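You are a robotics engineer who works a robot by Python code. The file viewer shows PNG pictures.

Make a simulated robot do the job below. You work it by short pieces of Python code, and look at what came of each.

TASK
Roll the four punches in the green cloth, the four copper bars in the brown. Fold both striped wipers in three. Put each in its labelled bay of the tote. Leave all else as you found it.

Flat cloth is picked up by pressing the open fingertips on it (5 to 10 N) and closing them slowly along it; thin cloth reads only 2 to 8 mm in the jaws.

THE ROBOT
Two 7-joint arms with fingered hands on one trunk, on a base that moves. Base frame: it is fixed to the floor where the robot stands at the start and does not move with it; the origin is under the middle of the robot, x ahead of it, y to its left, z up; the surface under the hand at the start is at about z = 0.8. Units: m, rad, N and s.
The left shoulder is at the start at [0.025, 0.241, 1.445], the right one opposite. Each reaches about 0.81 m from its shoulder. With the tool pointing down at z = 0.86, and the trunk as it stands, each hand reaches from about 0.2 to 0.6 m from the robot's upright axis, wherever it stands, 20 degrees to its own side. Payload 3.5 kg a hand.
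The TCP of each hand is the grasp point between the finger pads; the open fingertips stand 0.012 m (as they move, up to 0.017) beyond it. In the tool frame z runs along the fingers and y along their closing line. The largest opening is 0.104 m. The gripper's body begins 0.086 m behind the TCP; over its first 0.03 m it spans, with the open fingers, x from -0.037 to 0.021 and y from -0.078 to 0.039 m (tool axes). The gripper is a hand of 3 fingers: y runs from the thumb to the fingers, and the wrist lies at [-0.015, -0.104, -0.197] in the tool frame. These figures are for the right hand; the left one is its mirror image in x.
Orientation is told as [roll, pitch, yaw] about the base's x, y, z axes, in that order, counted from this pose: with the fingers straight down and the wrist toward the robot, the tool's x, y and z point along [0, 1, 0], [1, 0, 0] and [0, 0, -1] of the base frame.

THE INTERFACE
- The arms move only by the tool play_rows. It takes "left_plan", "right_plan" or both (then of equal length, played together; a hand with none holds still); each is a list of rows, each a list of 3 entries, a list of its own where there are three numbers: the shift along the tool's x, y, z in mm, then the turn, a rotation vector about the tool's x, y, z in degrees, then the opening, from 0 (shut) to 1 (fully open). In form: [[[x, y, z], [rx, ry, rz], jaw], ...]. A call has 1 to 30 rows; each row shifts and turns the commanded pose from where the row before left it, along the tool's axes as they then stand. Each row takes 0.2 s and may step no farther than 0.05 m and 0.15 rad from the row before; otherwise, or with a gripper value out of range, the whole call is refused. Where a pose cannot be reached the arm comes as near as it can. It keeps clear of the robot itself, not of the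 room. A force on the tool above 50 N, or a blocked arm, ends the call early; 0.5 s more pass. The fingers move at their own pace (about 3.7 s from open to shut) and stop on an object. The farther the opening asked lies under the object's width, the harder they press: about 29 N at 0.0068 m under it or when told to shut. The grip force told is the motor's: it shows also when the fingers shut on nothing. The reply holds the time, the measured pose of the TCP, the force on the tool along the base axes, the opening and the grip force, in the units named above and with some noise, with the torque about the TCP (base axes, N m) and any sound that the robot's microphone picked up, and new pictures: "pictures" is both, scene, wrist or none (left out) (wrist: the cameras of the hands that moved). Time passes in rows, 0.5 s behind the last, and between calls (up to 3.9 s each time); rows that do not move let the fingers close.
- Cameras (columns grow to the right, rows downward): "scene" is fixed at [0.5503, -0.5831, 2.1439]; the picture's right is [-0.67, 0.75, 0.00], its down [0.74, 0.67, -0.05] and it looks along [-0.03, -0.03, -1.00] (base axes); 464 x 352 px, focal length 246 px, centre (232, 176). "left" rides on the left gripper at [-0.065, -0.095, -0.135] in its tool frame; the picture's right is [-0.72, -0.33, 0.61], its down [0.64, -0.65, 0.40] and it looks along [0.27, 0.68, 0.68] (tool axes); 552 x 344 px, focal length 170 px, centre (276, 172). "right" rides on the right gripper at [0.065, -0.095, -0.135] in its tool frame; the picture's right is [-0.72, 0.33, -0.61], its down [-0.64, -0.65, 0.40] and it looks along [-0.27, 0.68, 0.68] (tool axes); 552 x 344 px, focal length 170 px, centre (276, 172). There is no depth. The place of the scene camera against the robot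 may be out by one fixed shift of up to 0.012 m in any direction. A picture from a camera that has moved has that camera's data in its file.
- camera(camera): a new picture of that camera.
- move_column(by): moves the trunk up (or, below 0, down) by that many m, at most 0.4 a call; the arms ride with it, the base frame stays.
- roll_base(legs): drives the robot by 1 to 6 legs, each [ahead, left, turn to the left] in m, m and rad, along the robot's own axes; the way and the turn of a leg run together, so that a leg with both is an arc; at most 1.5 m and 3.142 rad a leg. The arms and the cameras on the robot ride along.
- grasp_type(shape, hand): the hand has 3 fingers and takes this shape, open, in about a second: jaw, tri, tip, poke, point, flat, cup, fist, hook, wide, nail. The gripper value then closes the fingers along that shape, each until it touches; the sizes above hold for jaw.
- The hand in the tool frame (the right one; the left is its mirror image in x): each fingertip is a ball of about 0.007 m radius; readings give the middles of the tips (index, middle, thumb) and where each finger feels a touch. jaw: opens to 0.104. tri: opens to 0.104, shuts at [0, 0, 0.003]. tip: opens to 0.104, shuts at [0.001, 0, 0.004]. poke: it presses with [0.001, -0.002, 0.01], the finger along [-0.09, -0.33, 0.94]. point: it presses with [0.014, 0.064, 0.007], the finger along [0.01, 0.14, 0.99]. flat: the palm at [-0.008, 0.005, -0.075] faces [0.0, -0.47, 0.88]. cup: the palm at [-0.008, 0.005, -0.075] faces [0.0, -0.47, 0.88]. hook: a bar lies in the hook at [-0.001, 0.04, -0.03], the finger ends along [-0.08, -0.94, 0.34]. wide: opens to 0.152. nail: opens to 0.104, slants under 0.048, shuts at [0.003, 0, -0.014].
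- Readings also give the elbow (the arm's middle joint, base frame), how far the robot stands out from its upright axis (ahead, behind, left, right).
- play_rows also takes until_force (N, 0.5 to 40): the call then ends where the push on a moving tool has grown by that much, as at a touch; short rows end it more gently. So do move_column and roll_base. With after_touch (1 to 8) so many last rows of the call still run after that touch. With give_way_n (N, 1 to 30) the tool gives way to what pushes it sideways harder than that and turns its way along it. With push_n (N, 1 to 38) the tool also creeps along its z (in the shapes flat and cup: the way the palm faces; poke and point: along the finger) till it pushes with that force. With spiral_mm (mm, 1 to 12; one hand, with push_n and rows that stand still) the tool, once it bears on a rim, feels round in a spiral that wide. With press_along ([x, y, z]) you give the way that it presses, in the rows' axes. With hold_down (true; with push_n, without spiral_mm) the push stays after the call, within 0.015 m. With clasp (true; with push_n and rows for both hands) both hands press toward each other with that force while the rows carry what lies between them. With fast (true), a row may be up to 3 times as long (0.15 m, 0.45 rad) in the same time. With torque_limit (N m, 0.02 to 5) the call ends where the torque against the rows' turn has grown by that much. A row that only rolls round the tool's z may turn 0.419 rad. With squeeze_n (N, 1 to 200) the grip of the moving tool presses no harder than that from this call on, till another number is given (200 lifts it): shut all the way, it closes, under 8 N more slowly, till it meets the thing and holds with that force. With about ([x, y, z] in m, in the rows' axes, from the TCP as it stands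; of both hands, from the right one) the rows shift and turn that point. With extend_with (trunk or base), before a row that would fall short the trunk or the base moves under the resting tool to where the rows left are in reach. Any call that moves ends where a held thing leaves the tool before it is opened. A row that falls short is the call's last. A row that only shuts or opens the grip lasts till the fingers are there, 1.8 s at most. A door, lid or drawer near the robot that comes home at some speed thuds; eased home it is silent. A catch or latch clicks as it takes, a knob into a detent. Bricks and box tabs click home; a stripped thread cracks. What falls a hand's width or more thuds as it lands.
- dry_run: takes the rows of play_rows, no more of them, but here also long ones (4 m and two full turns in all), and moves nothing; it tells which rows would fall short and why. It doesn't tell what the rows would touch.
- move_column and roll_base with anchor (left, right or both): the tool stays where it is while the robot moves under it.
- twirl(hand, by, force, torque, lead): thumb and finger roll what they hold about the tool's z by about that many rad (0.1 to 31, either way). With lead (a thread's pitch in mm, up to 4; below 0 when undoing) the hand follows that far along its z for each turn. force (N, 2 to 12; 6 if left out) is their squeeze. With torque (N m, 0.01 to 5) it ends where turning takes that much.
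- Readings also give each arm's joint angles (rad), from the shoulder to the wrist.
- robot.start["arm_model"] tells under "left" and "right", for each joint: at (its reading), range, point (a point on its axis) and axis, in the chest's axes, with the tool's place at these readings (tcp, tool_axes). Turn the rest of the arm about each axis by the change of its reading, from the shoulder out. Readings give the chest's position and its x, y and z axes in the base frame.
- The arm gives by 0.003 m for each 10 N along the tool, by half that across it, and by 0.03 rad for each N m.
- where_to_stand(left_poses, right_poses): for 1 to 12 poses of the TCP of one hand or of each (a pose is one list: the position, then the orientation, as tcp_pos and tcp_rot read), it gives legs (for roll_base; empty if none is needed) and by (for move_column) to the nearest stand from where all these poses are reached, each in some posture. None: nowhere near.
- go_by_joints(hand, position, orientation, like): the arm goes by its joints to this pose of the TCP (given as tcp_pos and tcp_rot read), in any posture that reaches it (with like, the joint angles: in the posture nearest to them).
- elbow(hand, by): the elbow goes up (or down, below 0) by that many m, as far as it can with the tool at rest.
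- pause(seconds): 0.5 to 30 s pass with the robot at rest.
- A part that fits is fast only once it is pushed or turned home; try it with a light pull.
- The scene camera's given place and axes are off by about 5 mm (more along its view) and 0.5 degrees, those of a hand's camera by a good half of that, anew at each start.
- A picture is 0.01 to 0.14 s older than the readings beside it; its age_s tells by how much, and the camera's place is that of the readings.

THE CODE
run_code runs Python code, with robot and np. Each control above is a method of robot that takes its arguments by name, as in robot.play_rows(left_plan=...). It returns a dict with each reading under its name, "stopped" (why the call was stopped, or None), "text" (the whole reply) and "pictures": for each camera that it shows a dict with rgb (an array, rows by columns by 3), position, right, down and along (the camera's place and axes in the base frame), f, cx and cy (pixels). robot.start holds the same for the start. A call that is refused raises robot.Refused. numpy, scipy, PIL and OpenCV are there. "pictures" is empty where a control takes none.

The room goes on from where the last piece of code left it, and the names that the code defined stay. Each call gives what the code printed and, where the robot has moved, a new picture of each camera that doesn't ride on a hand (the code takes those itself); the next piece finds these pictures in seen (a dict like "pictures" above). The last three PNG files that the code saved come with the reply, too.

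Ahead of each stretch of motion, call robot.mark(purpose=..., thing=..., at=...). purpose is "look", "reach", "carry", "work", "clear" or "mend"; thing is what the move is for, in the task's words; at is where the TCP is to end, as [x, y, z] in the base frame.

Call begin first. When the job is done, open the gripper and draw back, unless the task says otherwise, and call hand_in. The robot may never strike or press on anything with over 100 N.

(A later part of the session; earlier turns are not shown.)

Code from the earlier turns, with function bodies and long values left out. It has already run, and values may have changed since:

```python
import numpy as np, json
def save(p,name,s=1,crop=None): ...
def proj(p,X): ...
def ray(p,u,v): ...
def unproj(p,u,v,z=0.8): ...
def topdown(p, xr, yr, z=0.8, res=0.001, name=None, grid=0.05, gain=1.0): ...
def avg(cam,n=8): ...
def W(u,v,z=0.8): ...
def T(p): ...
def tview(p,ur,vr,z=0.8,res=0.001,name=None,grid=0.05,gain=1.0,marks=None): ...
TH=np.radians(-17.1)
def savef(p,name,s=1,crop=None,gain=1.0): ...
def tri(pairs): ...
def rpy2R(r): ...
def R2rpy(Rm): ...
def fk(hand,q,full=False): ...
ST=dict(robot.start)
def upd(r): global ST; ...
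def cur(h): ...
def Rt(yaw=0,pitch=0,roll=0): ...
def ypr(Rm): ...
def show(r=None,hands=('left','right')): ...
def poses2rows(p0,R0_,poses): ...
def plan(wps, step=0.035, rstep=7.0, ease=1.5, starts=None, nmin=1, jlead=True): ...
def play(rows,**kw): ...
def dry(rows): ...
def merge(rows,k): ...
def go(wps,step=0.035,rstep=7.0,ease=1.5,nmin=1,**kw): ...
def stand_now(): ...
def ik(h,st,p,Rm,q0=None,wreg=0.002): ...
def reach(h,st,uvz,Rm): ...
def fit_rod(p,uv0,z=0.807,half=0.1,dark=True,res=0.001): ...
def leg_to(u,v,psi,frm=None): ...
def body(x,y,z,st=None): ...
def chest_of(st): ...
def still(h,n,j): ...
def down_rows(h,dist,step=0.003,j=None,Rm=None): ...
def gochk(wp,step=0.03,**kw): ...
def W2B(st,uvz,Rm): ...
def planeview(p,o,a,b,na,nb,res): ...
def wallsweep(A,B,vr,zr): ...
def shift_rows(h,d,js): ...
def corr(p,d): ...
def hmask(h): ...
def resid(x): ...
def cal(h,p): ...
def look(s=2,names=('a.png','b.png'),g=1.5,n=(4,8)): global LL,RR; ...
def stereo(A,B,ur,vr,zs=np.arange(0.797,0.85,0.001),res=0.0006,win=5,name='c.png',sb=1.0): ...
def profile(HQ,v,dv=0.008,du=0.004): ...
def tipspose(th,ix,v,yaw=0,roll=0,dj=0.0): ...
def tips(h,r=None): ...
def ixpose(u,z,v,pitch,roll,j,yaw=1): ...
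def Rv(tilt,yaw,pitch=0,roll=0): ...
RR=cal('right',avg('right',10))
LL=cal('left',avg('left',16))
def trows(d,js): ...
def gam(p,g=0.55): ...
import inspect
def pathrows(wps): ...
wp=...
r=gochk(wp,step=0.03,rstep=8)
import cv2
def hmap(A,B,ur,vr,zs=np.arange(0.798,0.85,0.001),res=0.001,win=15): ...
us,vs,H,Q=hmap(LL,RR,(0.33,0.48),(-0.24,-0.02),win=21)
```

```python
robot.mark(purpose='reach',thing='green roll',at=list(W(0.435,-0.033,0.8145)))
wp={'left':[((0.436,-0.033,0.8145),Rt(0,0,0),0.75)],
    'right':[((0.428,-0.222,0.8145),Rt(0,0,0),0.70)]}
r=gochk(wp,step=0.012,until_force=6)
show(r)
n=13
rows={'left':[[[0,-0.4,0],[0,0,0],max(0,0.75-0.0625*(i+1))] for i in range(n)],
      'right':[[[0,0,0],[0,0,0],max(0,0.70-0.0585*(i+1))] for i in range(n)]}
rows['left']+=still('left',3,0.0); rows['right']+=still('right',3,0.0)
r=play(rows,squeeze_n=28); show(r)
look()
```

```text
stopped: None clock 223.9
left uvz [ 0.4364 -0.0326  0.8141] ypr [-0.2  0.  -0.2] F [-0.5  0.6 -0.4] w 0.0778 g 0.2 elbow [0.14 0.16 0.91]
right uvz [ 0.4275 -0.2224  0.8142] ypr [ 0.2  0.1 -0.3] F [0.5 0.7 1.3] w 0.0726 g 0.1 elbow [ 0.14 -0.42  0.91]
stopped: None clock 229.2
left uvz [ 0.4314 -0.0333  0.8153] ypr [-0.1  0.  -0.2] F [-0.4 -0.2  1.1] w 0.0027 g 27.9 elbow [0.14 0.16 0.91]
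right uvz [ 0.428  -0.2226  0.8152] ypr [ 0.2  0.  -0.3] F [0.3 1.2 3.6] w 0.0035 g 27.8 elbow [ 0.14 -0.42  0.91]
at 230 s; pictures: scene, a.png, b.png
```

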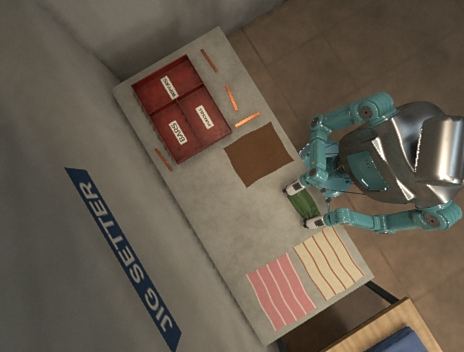

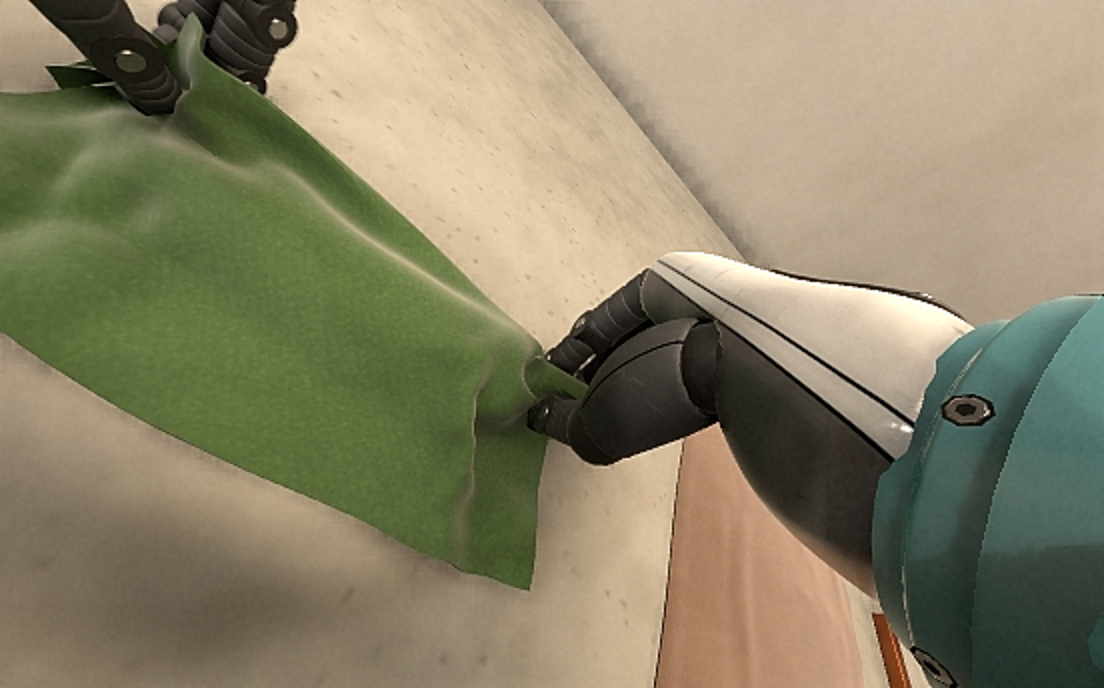

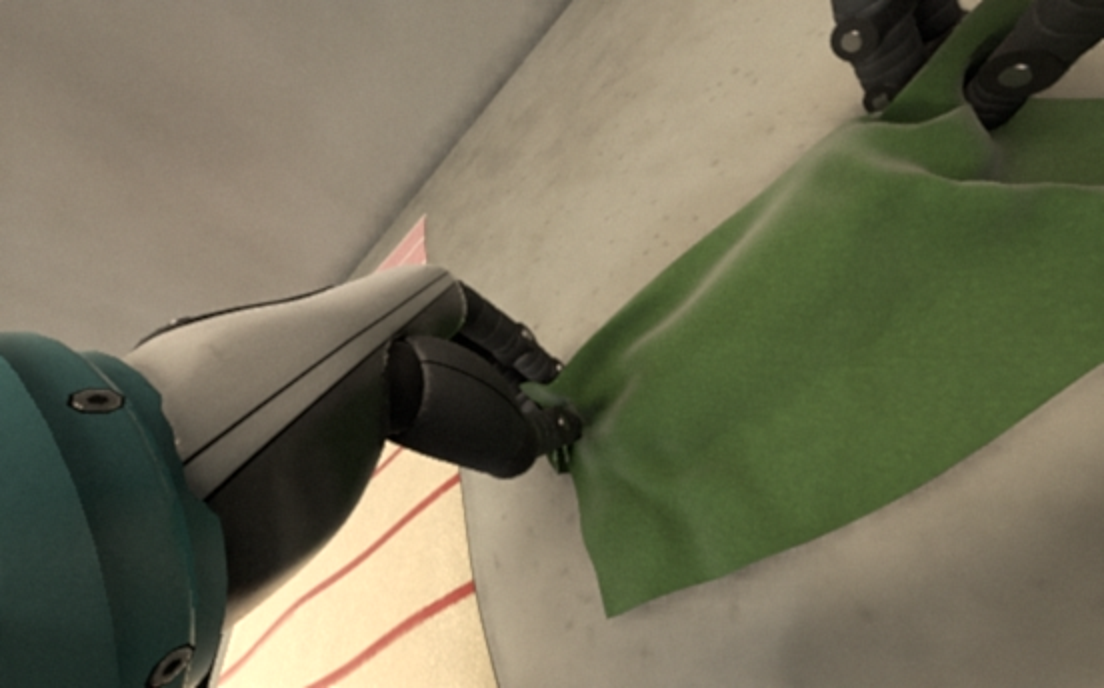

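```python
RR=cal('right',avg('right',6)); LL=cal('left',avg('left',12))
savef(RR,'a.png',s=8,crop=(0,0,160,100),gain=1.8)
savef(LL,'b.png',s=8,crop=(400,0,552,110),gain=1.8)
savef(LL,'c.png',s=10,crop=(240,160,330,260),gain=2.0)
print(ST['left_fingertips'],ST['right_fingertips'],ST.get('left_touch'),ST.get('right_touch'))
print(ST['text'])
```

```text
[[-0.0078, 0.0098, 0.0043], [0.0109, 0.0065, 0.0025], [0.0012, -0.0048, 0.0011]] [[0.0056, 0.0083, 0.0036], [-0.0122, 0.008, 0.0031], [-0.0011, -0.0041, 0.0015]] [[-0.0098, 0.0169, 0.0117], None, None] [[0.0088, 0.018, 0.0108], None, None]
clock: 229.2
left_tcp_pos: [0.4025, -0.1587, 0.8153]
left_tcp_rot: [-0.004, 0.0, -0.3]
left_contact_force: [-0.5, -0.1, 1.1]
left_mean force: [-0.5, 0.2, 0.71]
left_ft_torque: [-0.09, -0.06, -0.05]
left_gripper_width: 0.0027
left_grip_force: 27.9
left_shape: jaw
left_fingertips: [[-0.0078, 0.0098, 0.0043], [0.0109, 0.0065, 0.0025], [0.0012, -0.0048, 0.0011]]
left_joint angles: [0.325, 0.222, -0.637, 2.058, -0.106, -1.567, 0.672]
left_elbow: [0.178, 0.111, 0.906]
right_tcp_pos: [0.3436, -0.3386, 0.8152]
right_tcp_rot: [-0.005, 0.0, -0.295]
right_contact_force: [0.6, 1.1, 3.6]
right_mean force: [0.71, 1.09, 3.26]
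right_ft_torque: [-0.08, 0.1, -0.04]
right_gripper_width: 0.0035
right_grip_force: 27.8
right_shape: jaw
right_fingertips: [[0.0056, 0.0083, 0.0036], [-0.0122, 0.008, 0.0031], [-0.0011, -0.0041, 0.0015]]
right_joint angles: [0.372, 0.23, -0.709, 2.039, -0.096, -1.578, 0.716]
right_elbow: [0.011, -0.446, 0.909]
left joints allow a turn about the tool's z of: [4.189, -0.873]
right joints allow a turn about the tool's z of: [0.873, -4.189]
trunk travel left (down, up): [-0.29, 0.464]
robot x, y, heading: [-0.0521, -0.1221, -0.31]
stands out: [0.49, 0.24, 0.36, 0.36]
chest position: [-0.0051, -0.1349, 1.1967]
chest axes: [[0.9433, -0.3033, -0.1347], [0.3061, 0.952, 0.0], [0.1283, -0.0413, 0.9909]]
at 230 s; pictures: a.png, b.png, c.png
```

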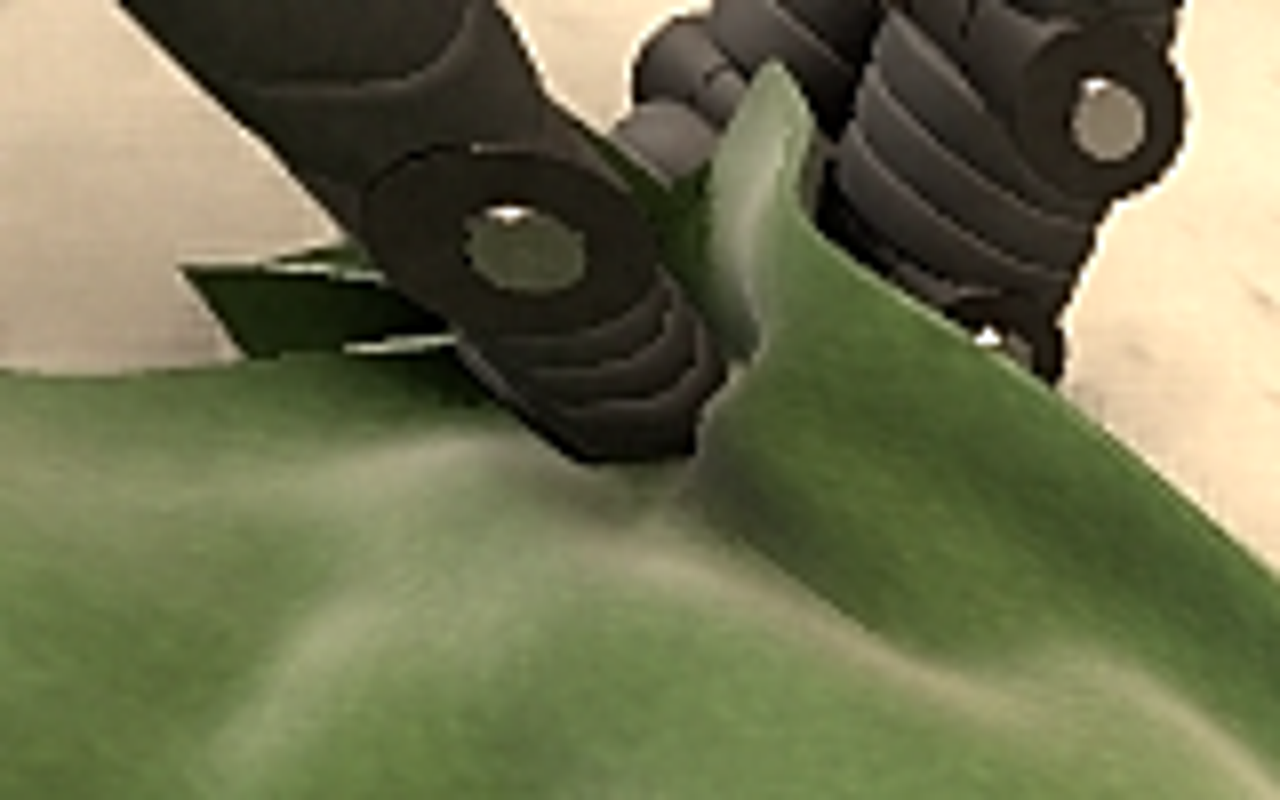

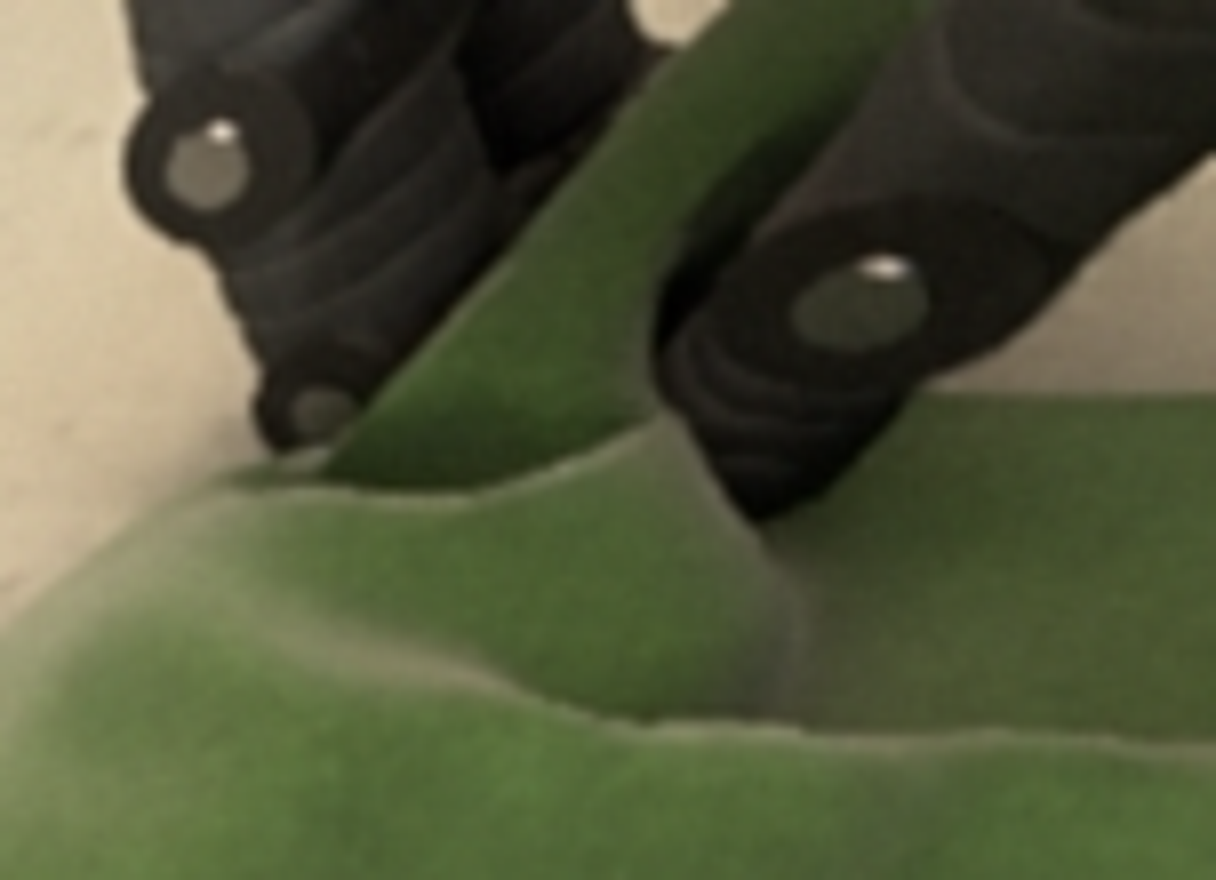

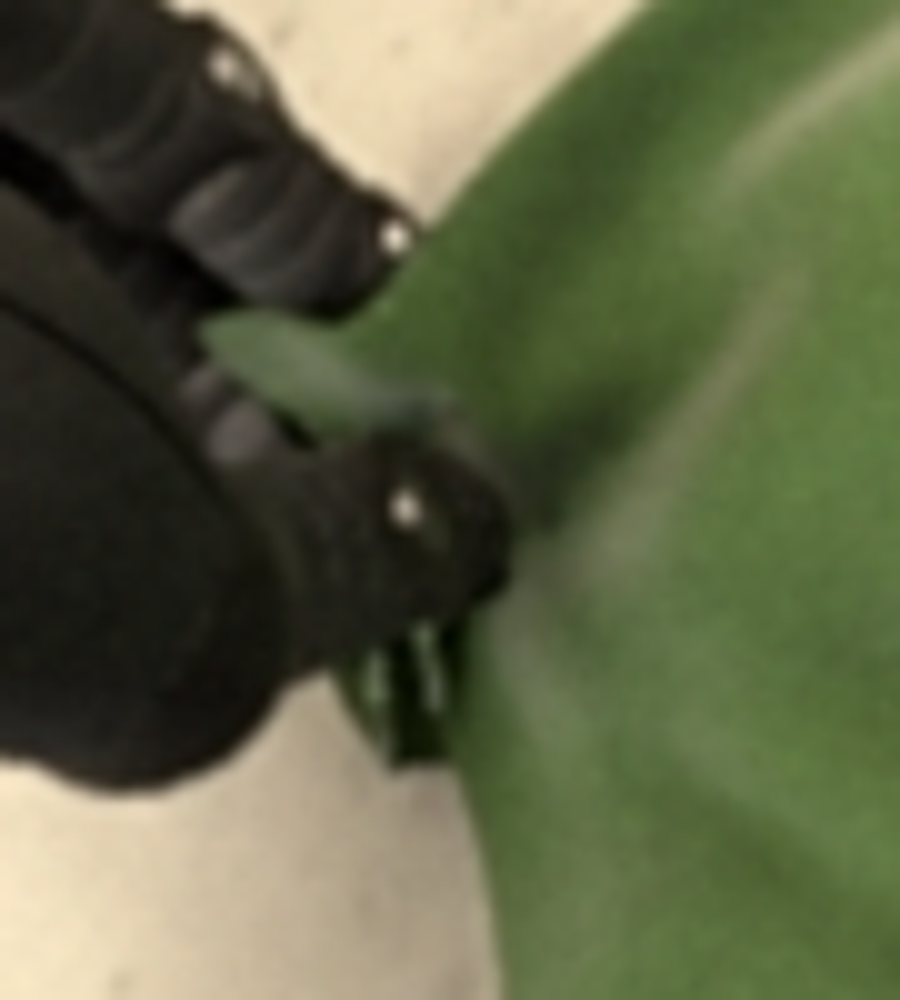

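```python
robot.mark(purpose='carry',thing='green roll with the punches',at=list(W(0.43,-0.04,0.845)))
wp={'left':[((0.431,-0.0345,0.828),None,0),((0.430,-0.040,0.846),None,0)],
    'right':[((0.428,-0.2215,0.828),None,0),((0.428,-0.216,0.846),None,0)]}
rows,_=plan(wp,step=0.005)
rows['left']+=still('left',2,0.0); rows['right']+=still('right',2,0.0)
r=play(rows); show(r); print(r.get('left_mean force'),r.get('right_mean force'))
look()
```

```text
stopped: None clock 232.0
left uvz [ 0.43   -0.0399  0.8445] ypr [-0.1  0.  -0.1] F [-0.7  0.1 -2.6] w 0.0 g 28.1 elbow [0.16 0.16 0.91]
right uvz [ 0.4285 -0.2159  0.845 ] ypr [ 0.2  0.  -0.3] F [-0.2  1.2 -1.8] w 0.0005 g 28.0 elbow [ 0.16 -0.42  0.92]
[-0.75, 0.34, -2.69] [0.26, 1.43, -2.01]
at 233 s; pictures: scene, a.png, b.png
```

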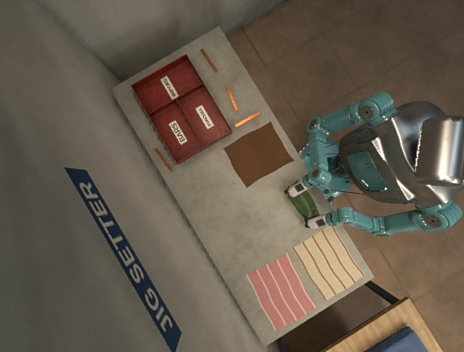

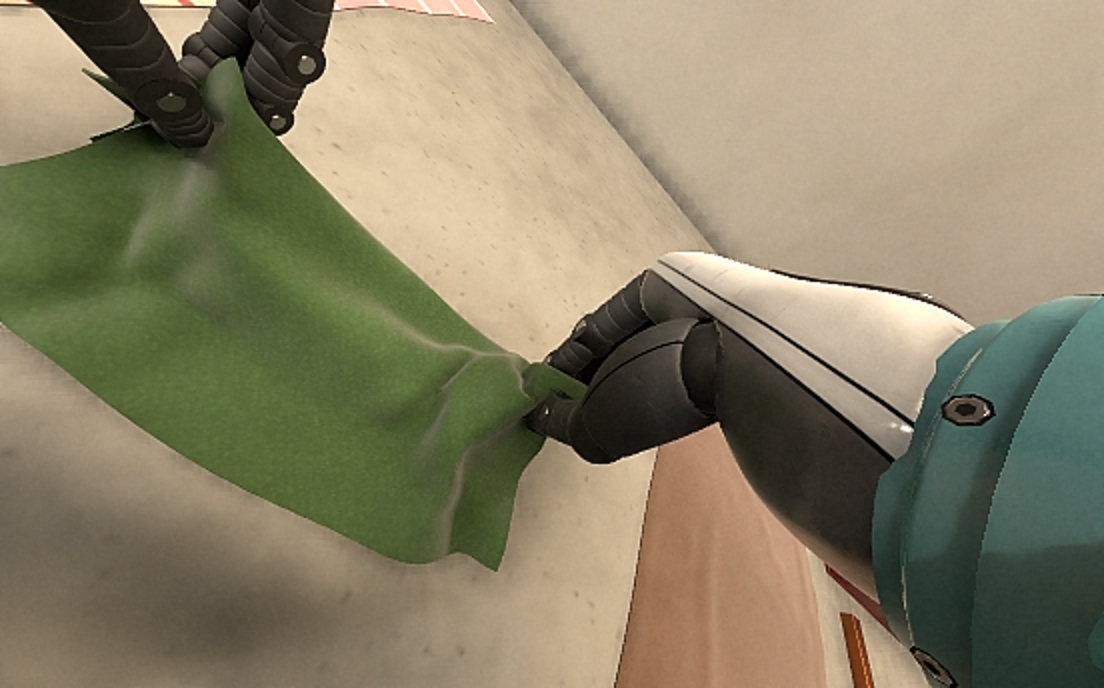

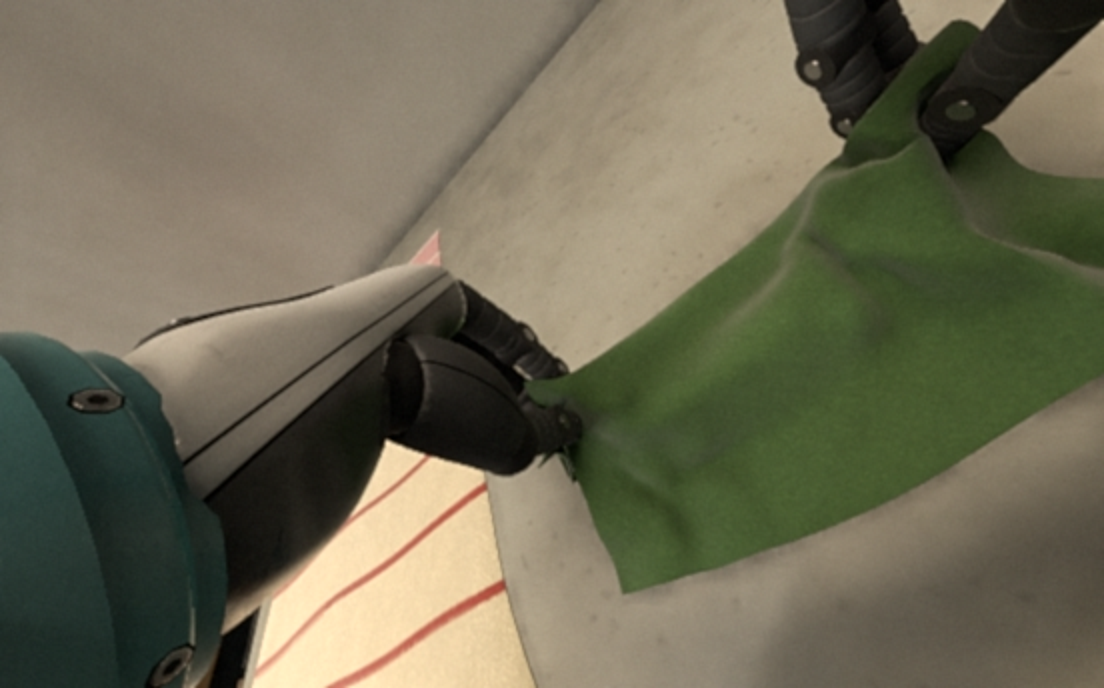

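```python
wp={'left':[((0.432,-0.040,0.865),None,0),((0.445,-0.040,0.885),None,0)],
    'right':[((0.431,-0.216,0.865),None,0),((0.445,-0.216,0.885),None,0)]}
rows,_=plan(wp,step=0.007)
rows['left']+=still('left',2,0.0); rows['right']+=still('right',2,0.0)
print(dry(rows)['text'][:80])
r=play(rows); show(r); print(r.get('left_mean force'),r.get('right_mean force'))
look()
S=avg('scene',8)
tview(S,(0.3,0.6),(-0.35,0.1),z=0.86,res=0.0005,name='s.png')
```

```text
every row is in reach
left fingertips at the last pose, as now bent (base frame)
stopped: None clock 238.8
left uvz [ 0.4449 -0.0402  0.8843] ypr [-0.1  0.  -0.1] F [-1.3 -0.7 -4.2] w 0.0 g 28.1 elbow [0.19 0.16 0.93]
right uvz [ 0.4448 -0.2161  0.8847] ypr [ 0.2  0.1 -0.3] F [ 0.5  2.2 -3.7] w 0.0005 g 27.8 elbow [ 0.2  -0.42  0.93]
[-1.44, -0.45, -4.0] [1.32, 2.15, -3.53]
at 241 s; pictures: scene, a.png, b.png, s.png
```

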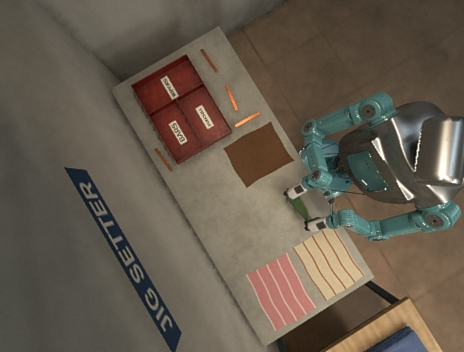

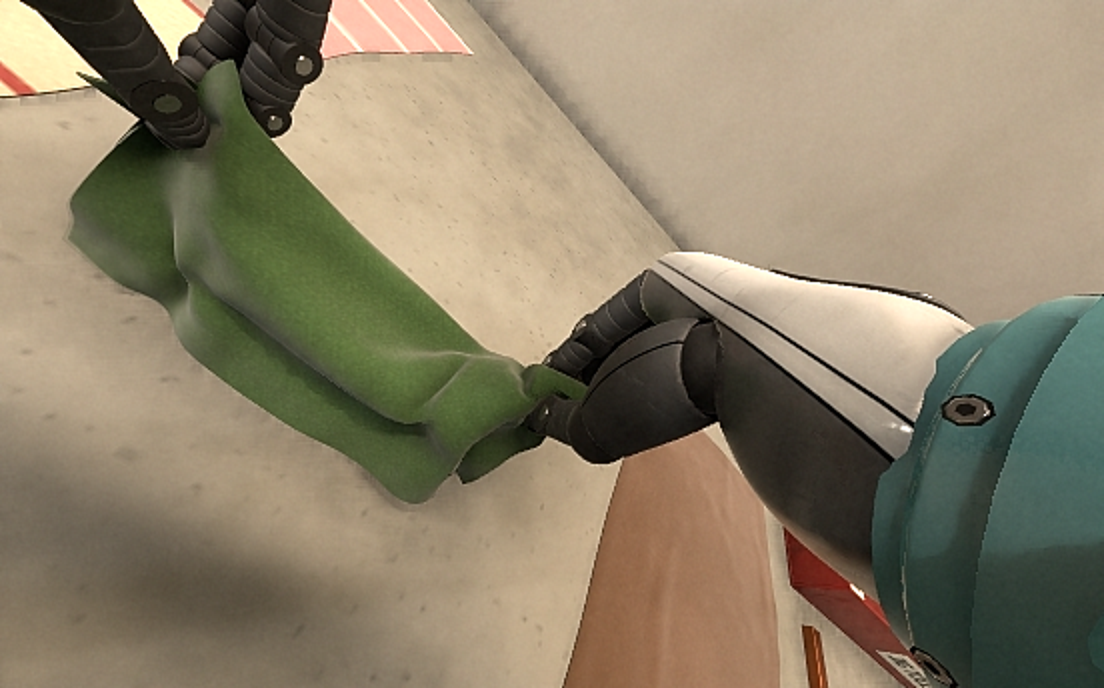

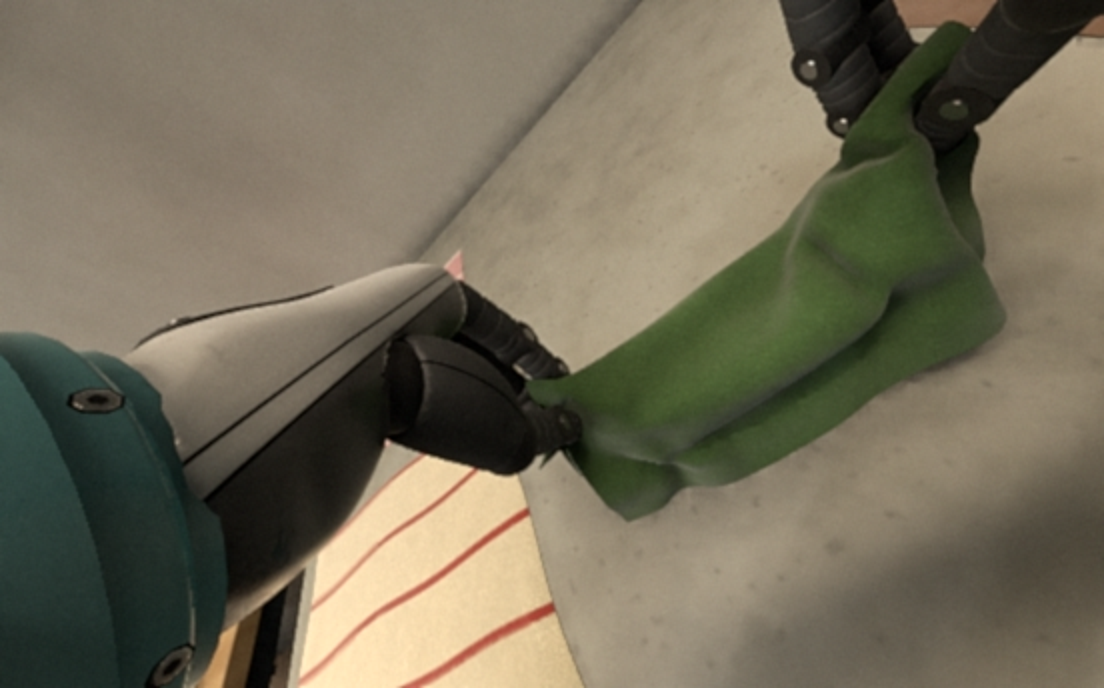

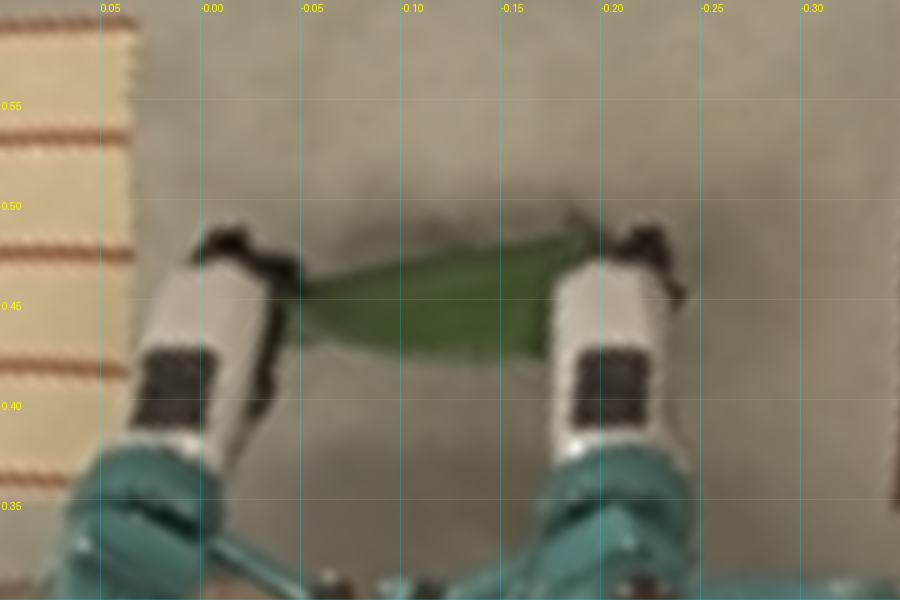

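```python
robot.mark(purpose='carry',thing='green roll with the punches',at=list(W(0.63,-0.707,0.955)))
wp={'left':[((0.52,-0.040,0.93),None,0),((0.615,-0.040,0.958),None,0)],
    'right':[((0.52,-0.216,0.93),None,0),((0.615,-0.216,0.958),None,0)]}
r=gochk(wp,step=0.02); show(r)
print(stand_now())
leg=leg_to(-0.014,-0.80,0.0); print(leg)
r=upd(robot.roll_base(legs=[leg])); show(r); print(stand_now())
look()
```

```text
stopped: None clock 243.4
left uvz [ 0.6151 -0.0403  0.9586] ypr [-0.2  0.1 -0.1] F [-1.7 -1.3 -3.7] w 0.0 g 28.2 elbow [0.32 0.15 1.04]
right uvz [ 0.6149 -0.2166  0.9582] ypr [ 0.3  0.1 -0.3] F [ 0.5  2.  -3. ] w 0.0005 g 27.4 elbow [ 0.32 -0.4   1.05]
(np.float64(-0.013990071661608518), np.float64(-0.13205123208400238), np.float64(-0.6616916490555181), 1.1963)
[0.003847041041621858, -0.6679414014003625, 0.011548697908969618]
stopped: None clock 247.2
left uvz [ 0.6106 -0.7063  0.9586] ypr [ 0.1  0.  -0.1] F [-0.5 -0.8 -3.8] w 0.0 g 27.9 elbow [ 0.31 -0.52  1.04]
right uvz [ 0.6107 -0.883   0.9581] ypr [ 0.4  0.1 -0.3] F [ 0.   1.9 -3.3] w 0.0005 g 27.5 elbow [ 0.31 -1.07  1.05]
(np.float64(-0.0158744637874191), np.float64(-0.7965822314108331), np.float64(-0.489804310516271), 1.1963)
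at 248 s; pictures: scene, a.png, b.png
```

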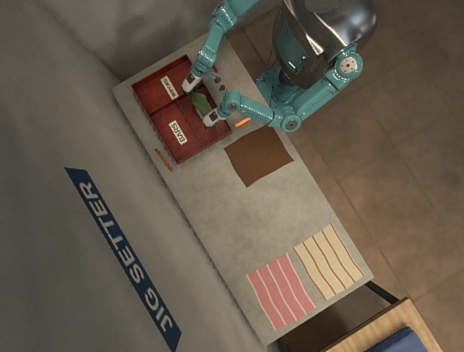

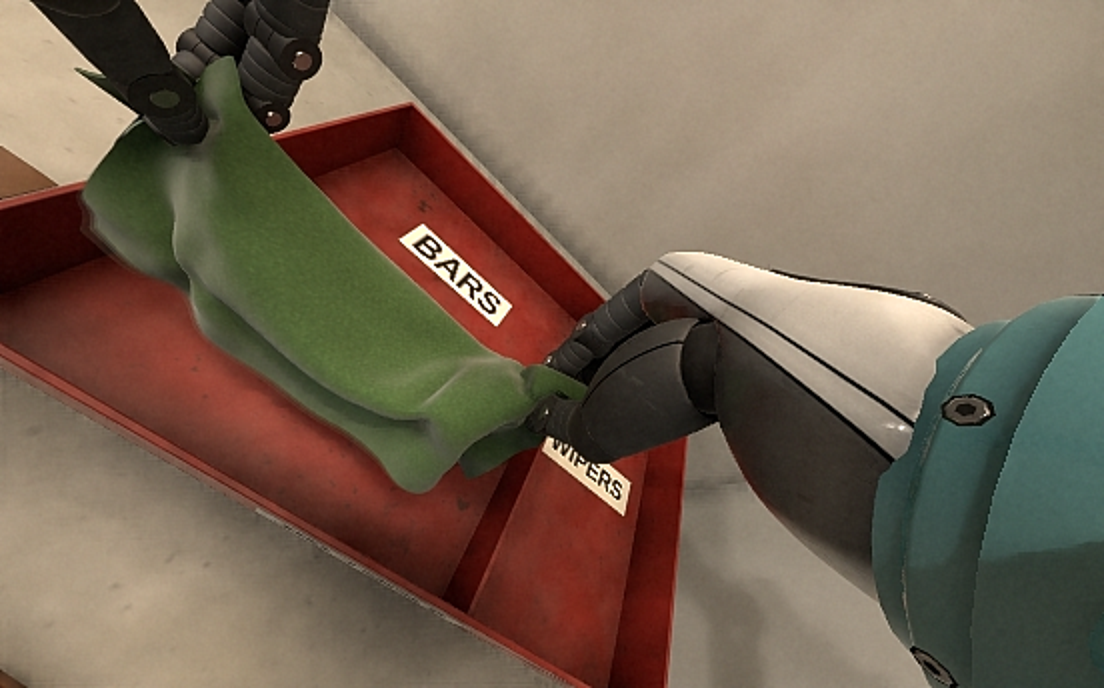

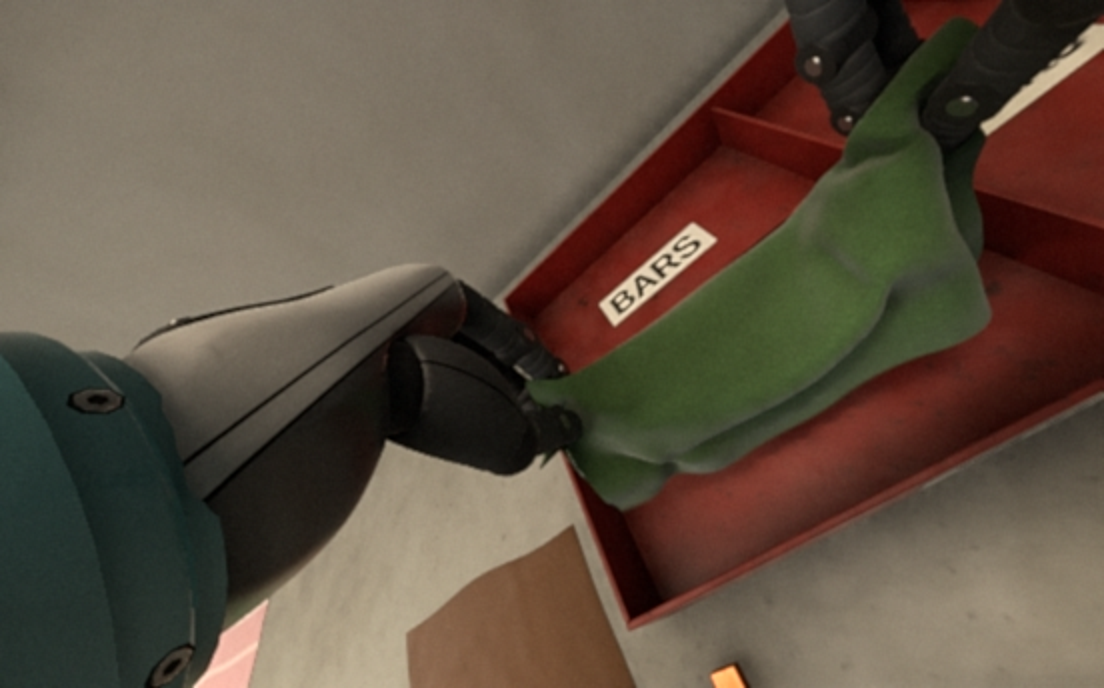

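```python
tview(LL,(0.48,0.92),(-1.16,-0.60),z=0.86,res=0.0006,name='a.png',gain=1.5)
tview(RR,(0.48,0.92),(-1.16,-0.60),z=0.86,res=0.0006,name='b.png',gain=1.3)
# tail edge points by triangulation
def T3(pl,pr): 
    return tri([(LL,pl[0]/2,pl[1]/2),(RR,pr[0]/2,pr[1]/2)])
try:
    print('left corner',T3((625,510),(85,225)))
except Exception as e:
    print(e); 
```

```text
too many values to unpack (expected 2)
at 248 s; pictures: a.png, b.png
```

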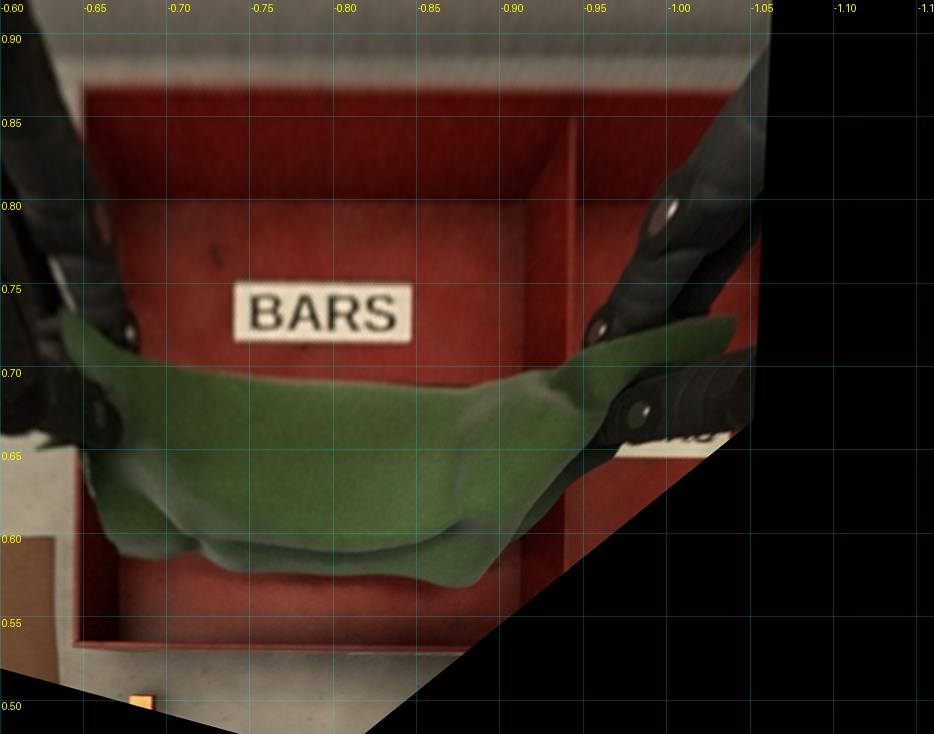

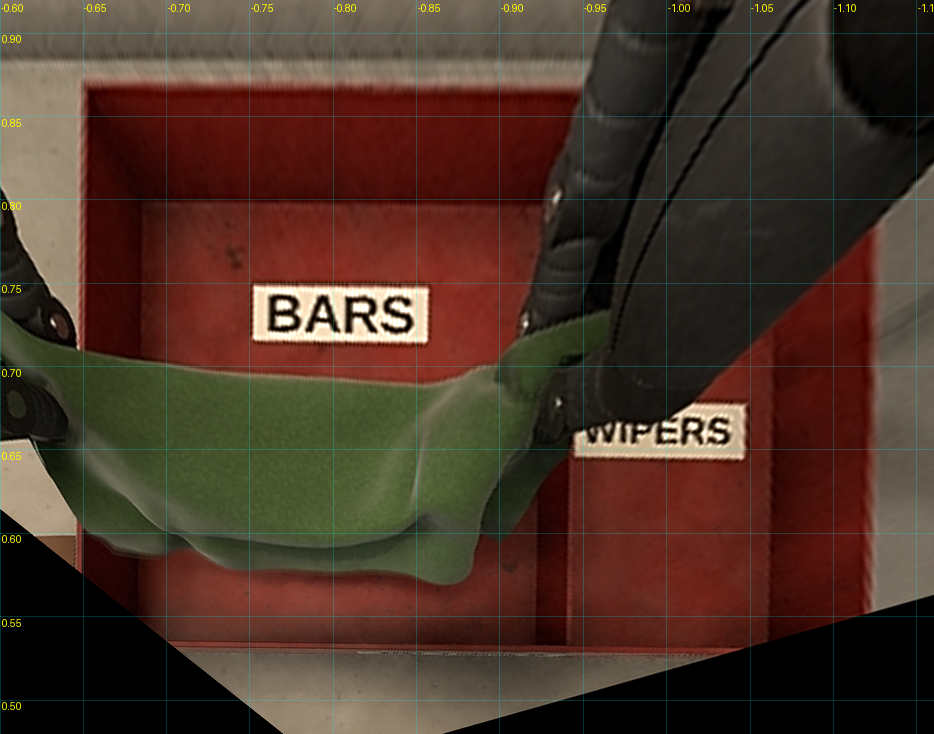

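```python
def tri2(A,pa,B,pb):
    def ray(p,px):
        d=np.array(p['along'])+np.array(p['right'])*(px[0]-p['cx'])/p['f']+np.array(p['down'])*(px[1]-p['cy'])/p['f']
        return np.array(p['position']),d/np.linalg.norm(d)
    o1,d1=ray(A,pa); o2,d2=ray(B,pb)
    t=np.linalg.lstsq(np.c_[d1,-d2],o2-o1,rcond=None)[0]
    p1,p2=o1+t[0]*d1,o2+t[1]*d2
    return np.round(T((p1+p2)/2),4),round(float(np.linalg.norm(p1-p2)),4)
print(T(LL['position']),T(RR['position']))
# dense stereo along camera rays of left cam
def rayscan(A,B,pix,ds=np.arange(0.1,0.33,0.001),hw=9):
    ga=np.log(np.asarray(A['rgb'],np.float32).mean(-1)+5); gb=np.log(np.asarray(B['rgb'],np.float32).mean(-1)+5)
    out=[]
    for px in pix:
        d=np.array(A['along'])+np.array(A['right'])*(px[0]-A['cx'])/A['f']+np.array(A['down'])*(px[1]-A['cy'])/A['f']; d/=np.linalg.norm(d)
        e1=np.array(W(0,1,0)); e1=e1-d*(e1@d); e1/=np.linalg.norm(e1); e2=np.cross(d,e1)
        g=np.arange(-hw,hw+1)*0.001; a,b=np.meshgrid(g,g)
        best=[]
        for t in ds:
            P=np.array(A['position'])+d*t+a[...,None]*e1+b[...,None]*e2
            v=[]
            for p,gg in ((A,ga),(B,gb)):
                q=P-np.array(p['position']); z=q@np.array(p['along'])
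                x=p['cx']+p['f']*(q@np.array(p['right']))/z-0.5; y=p['cy']+p['f']*(q@np.array(p['down']))/z-0.5
                im=cv2.remap(gg,x.astype(np.float32),y.astype(np.float32),cv2.INTER_LINEAR)
                im=cv2.GaussianBlur(im,(0,0),0.8); im=im-im.mean(1,keepdims=True); v.append(im/np.sqrt((im**2).sum()+1e-9))
            best.append((v[0]*v[1]).sum())
        k=int(np.argmax(best)); out.append((px,np.round(T(np.array(A['position'])+d*ds[k]),3),round(float(best[k]),2)))
    return out
for o in rayscan(RR,LL,[(202,243),(185,228),(100,162),(93,140),(90,122),(212,212),(222,190),(45,112),(235,232),(150,195),(130,182)]): print(o)
print(tri2(LL,(625/2,511/2),RR,(84/2,228/2)))
savef(RR,'a.png',s=4,crop=(0,20,300,270),gain=1.3)
savef(LL,'b.png',s=4,crop=(252,0,552,270),gain=1.5)
```

```text
[ 0.51905639 -0.77188307  1.08930165] [ 0.51511043 -0.82091125  1.0874393 ]
((202, 243), array([ 0.552, -0.852,  0.935]), 0.6)
((185, 228), array([ 0.58 , -0.842,  0.839]), 0.8)
((100, 162), array([ 0.58 , -0.734,  0.869]), 0.92)
((93, 140), array([ 0.586, -0.723,  0.889]), 0.87)
((90, 122), array([ 0.59 , -0.719,  0.909]), 0.89)
((212, 212), array([ 0.578, -0.844,  0.932]), 0.86)
((222, 190), array([ 0.675, -0.854,  0.802]), 0.65)
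((45, 112), array([ 0.587, -0.678,  0.876]), 0.83)
((235, 232), array([ 0.55 , -0.85 ,  0.998]), 0.73)
((150, 195), array([ 0.55 , -0.803,  0.969]), 0.6)
((130, 182), array([ 0.573, -0.772,  0.891]), 0.71)
(array([ 0.5797, -0.6856,  0.8869]), 0.0015)
at 248 s; pictures: a.png, b.png
```

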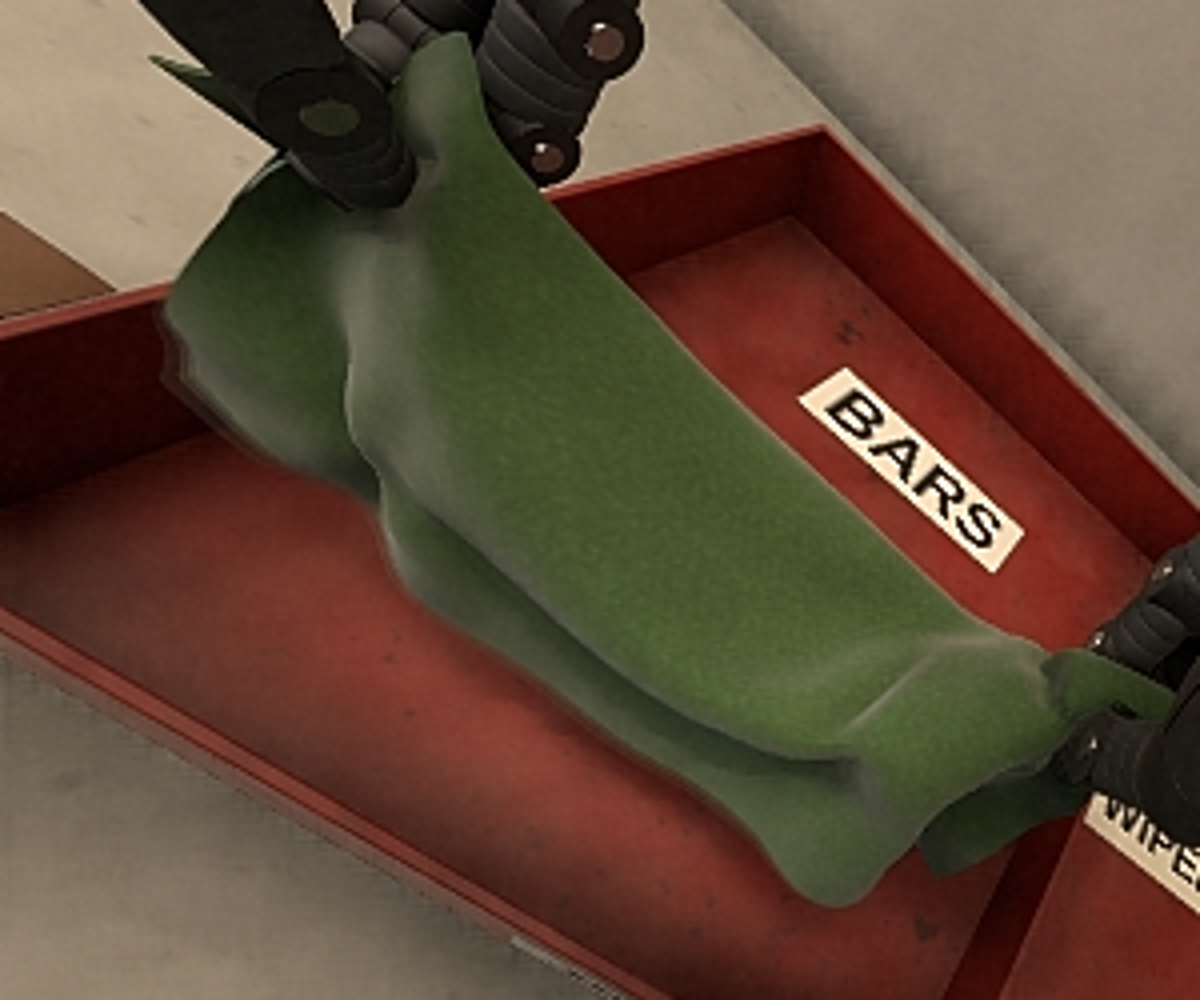

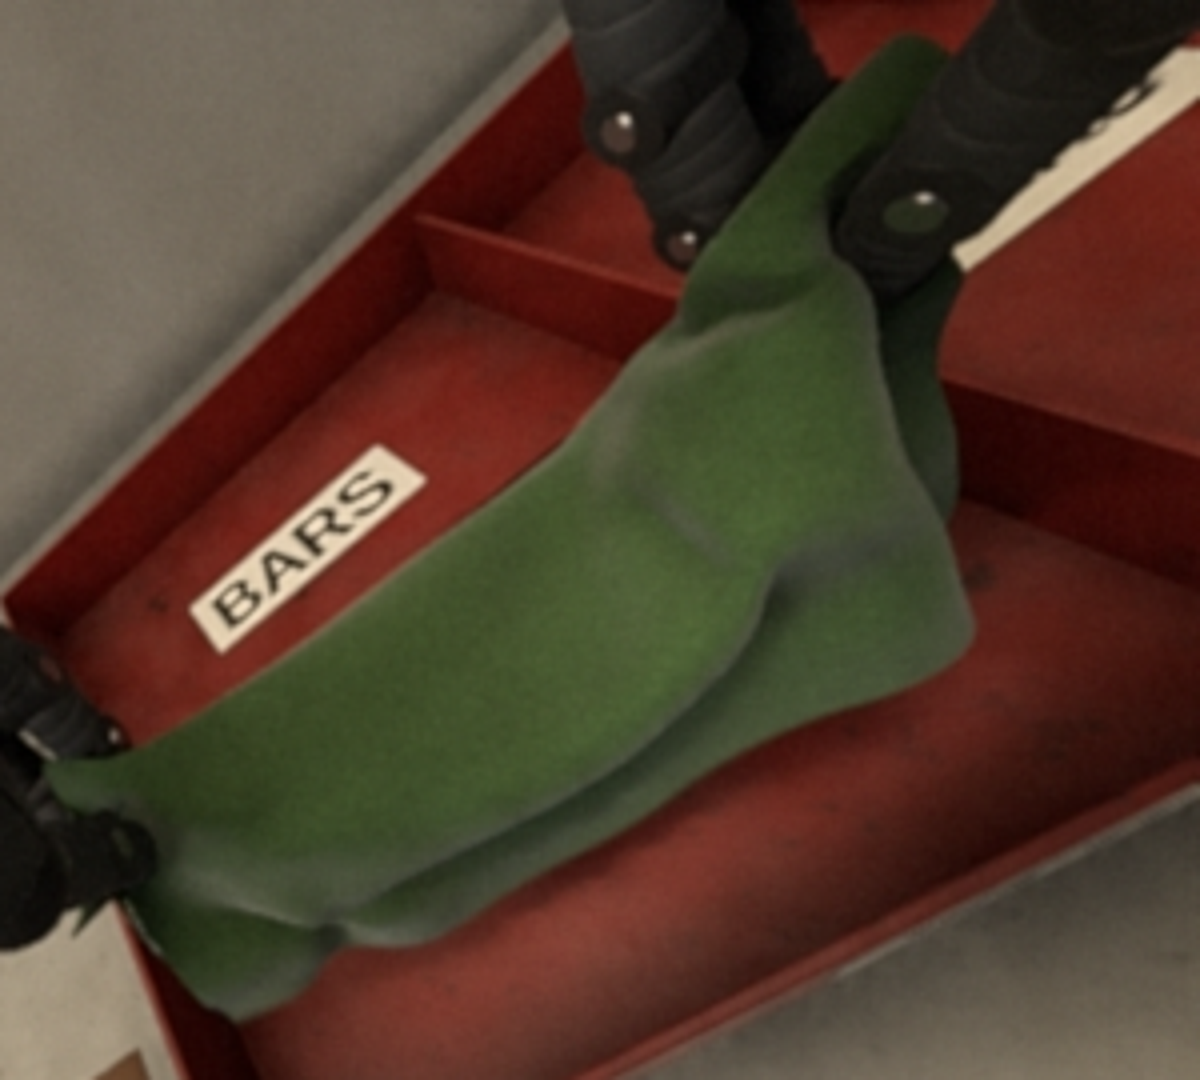

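```python
robot.mark(purpose='carry',thing='green roll into the PUNCHES bay',at=list(W(0.607,-0.70,0.822)))
pts=[(0.648,0.935),(0.664,0.903),(0.657,0.884),(0.640,0.873),(0.628,0.866)]
wp={'left':[((u,-0.7075,z),Rt(0,0,0),0) for u,z in pts],'right':[((u,-0.8835,z),Rt(0,0,0),0) for u,z in pts]}
r=gochk(wp,step=0.011); show(r)
look()
```

```text
stopped: None clock 251.1
left uvz [ 0.6278 -0.7084  0.8656] ypr [ 0.  -0.1 -0.1] F [-0.7 -0.3 -2.5] w 0.0 g 28.0 elbow [ 0.3  -0.53  1.02]
right uvz [ 0.6282 -0.8848  0.8655] ypr [-0.1 -0.1  0.1] F [ 1.2  1.9 -2.3] w 0.0005 g 28.3 elbow [ 0.3  -1.06  1.02]
at 252 s; pictures: scene, a.png, b.png
```

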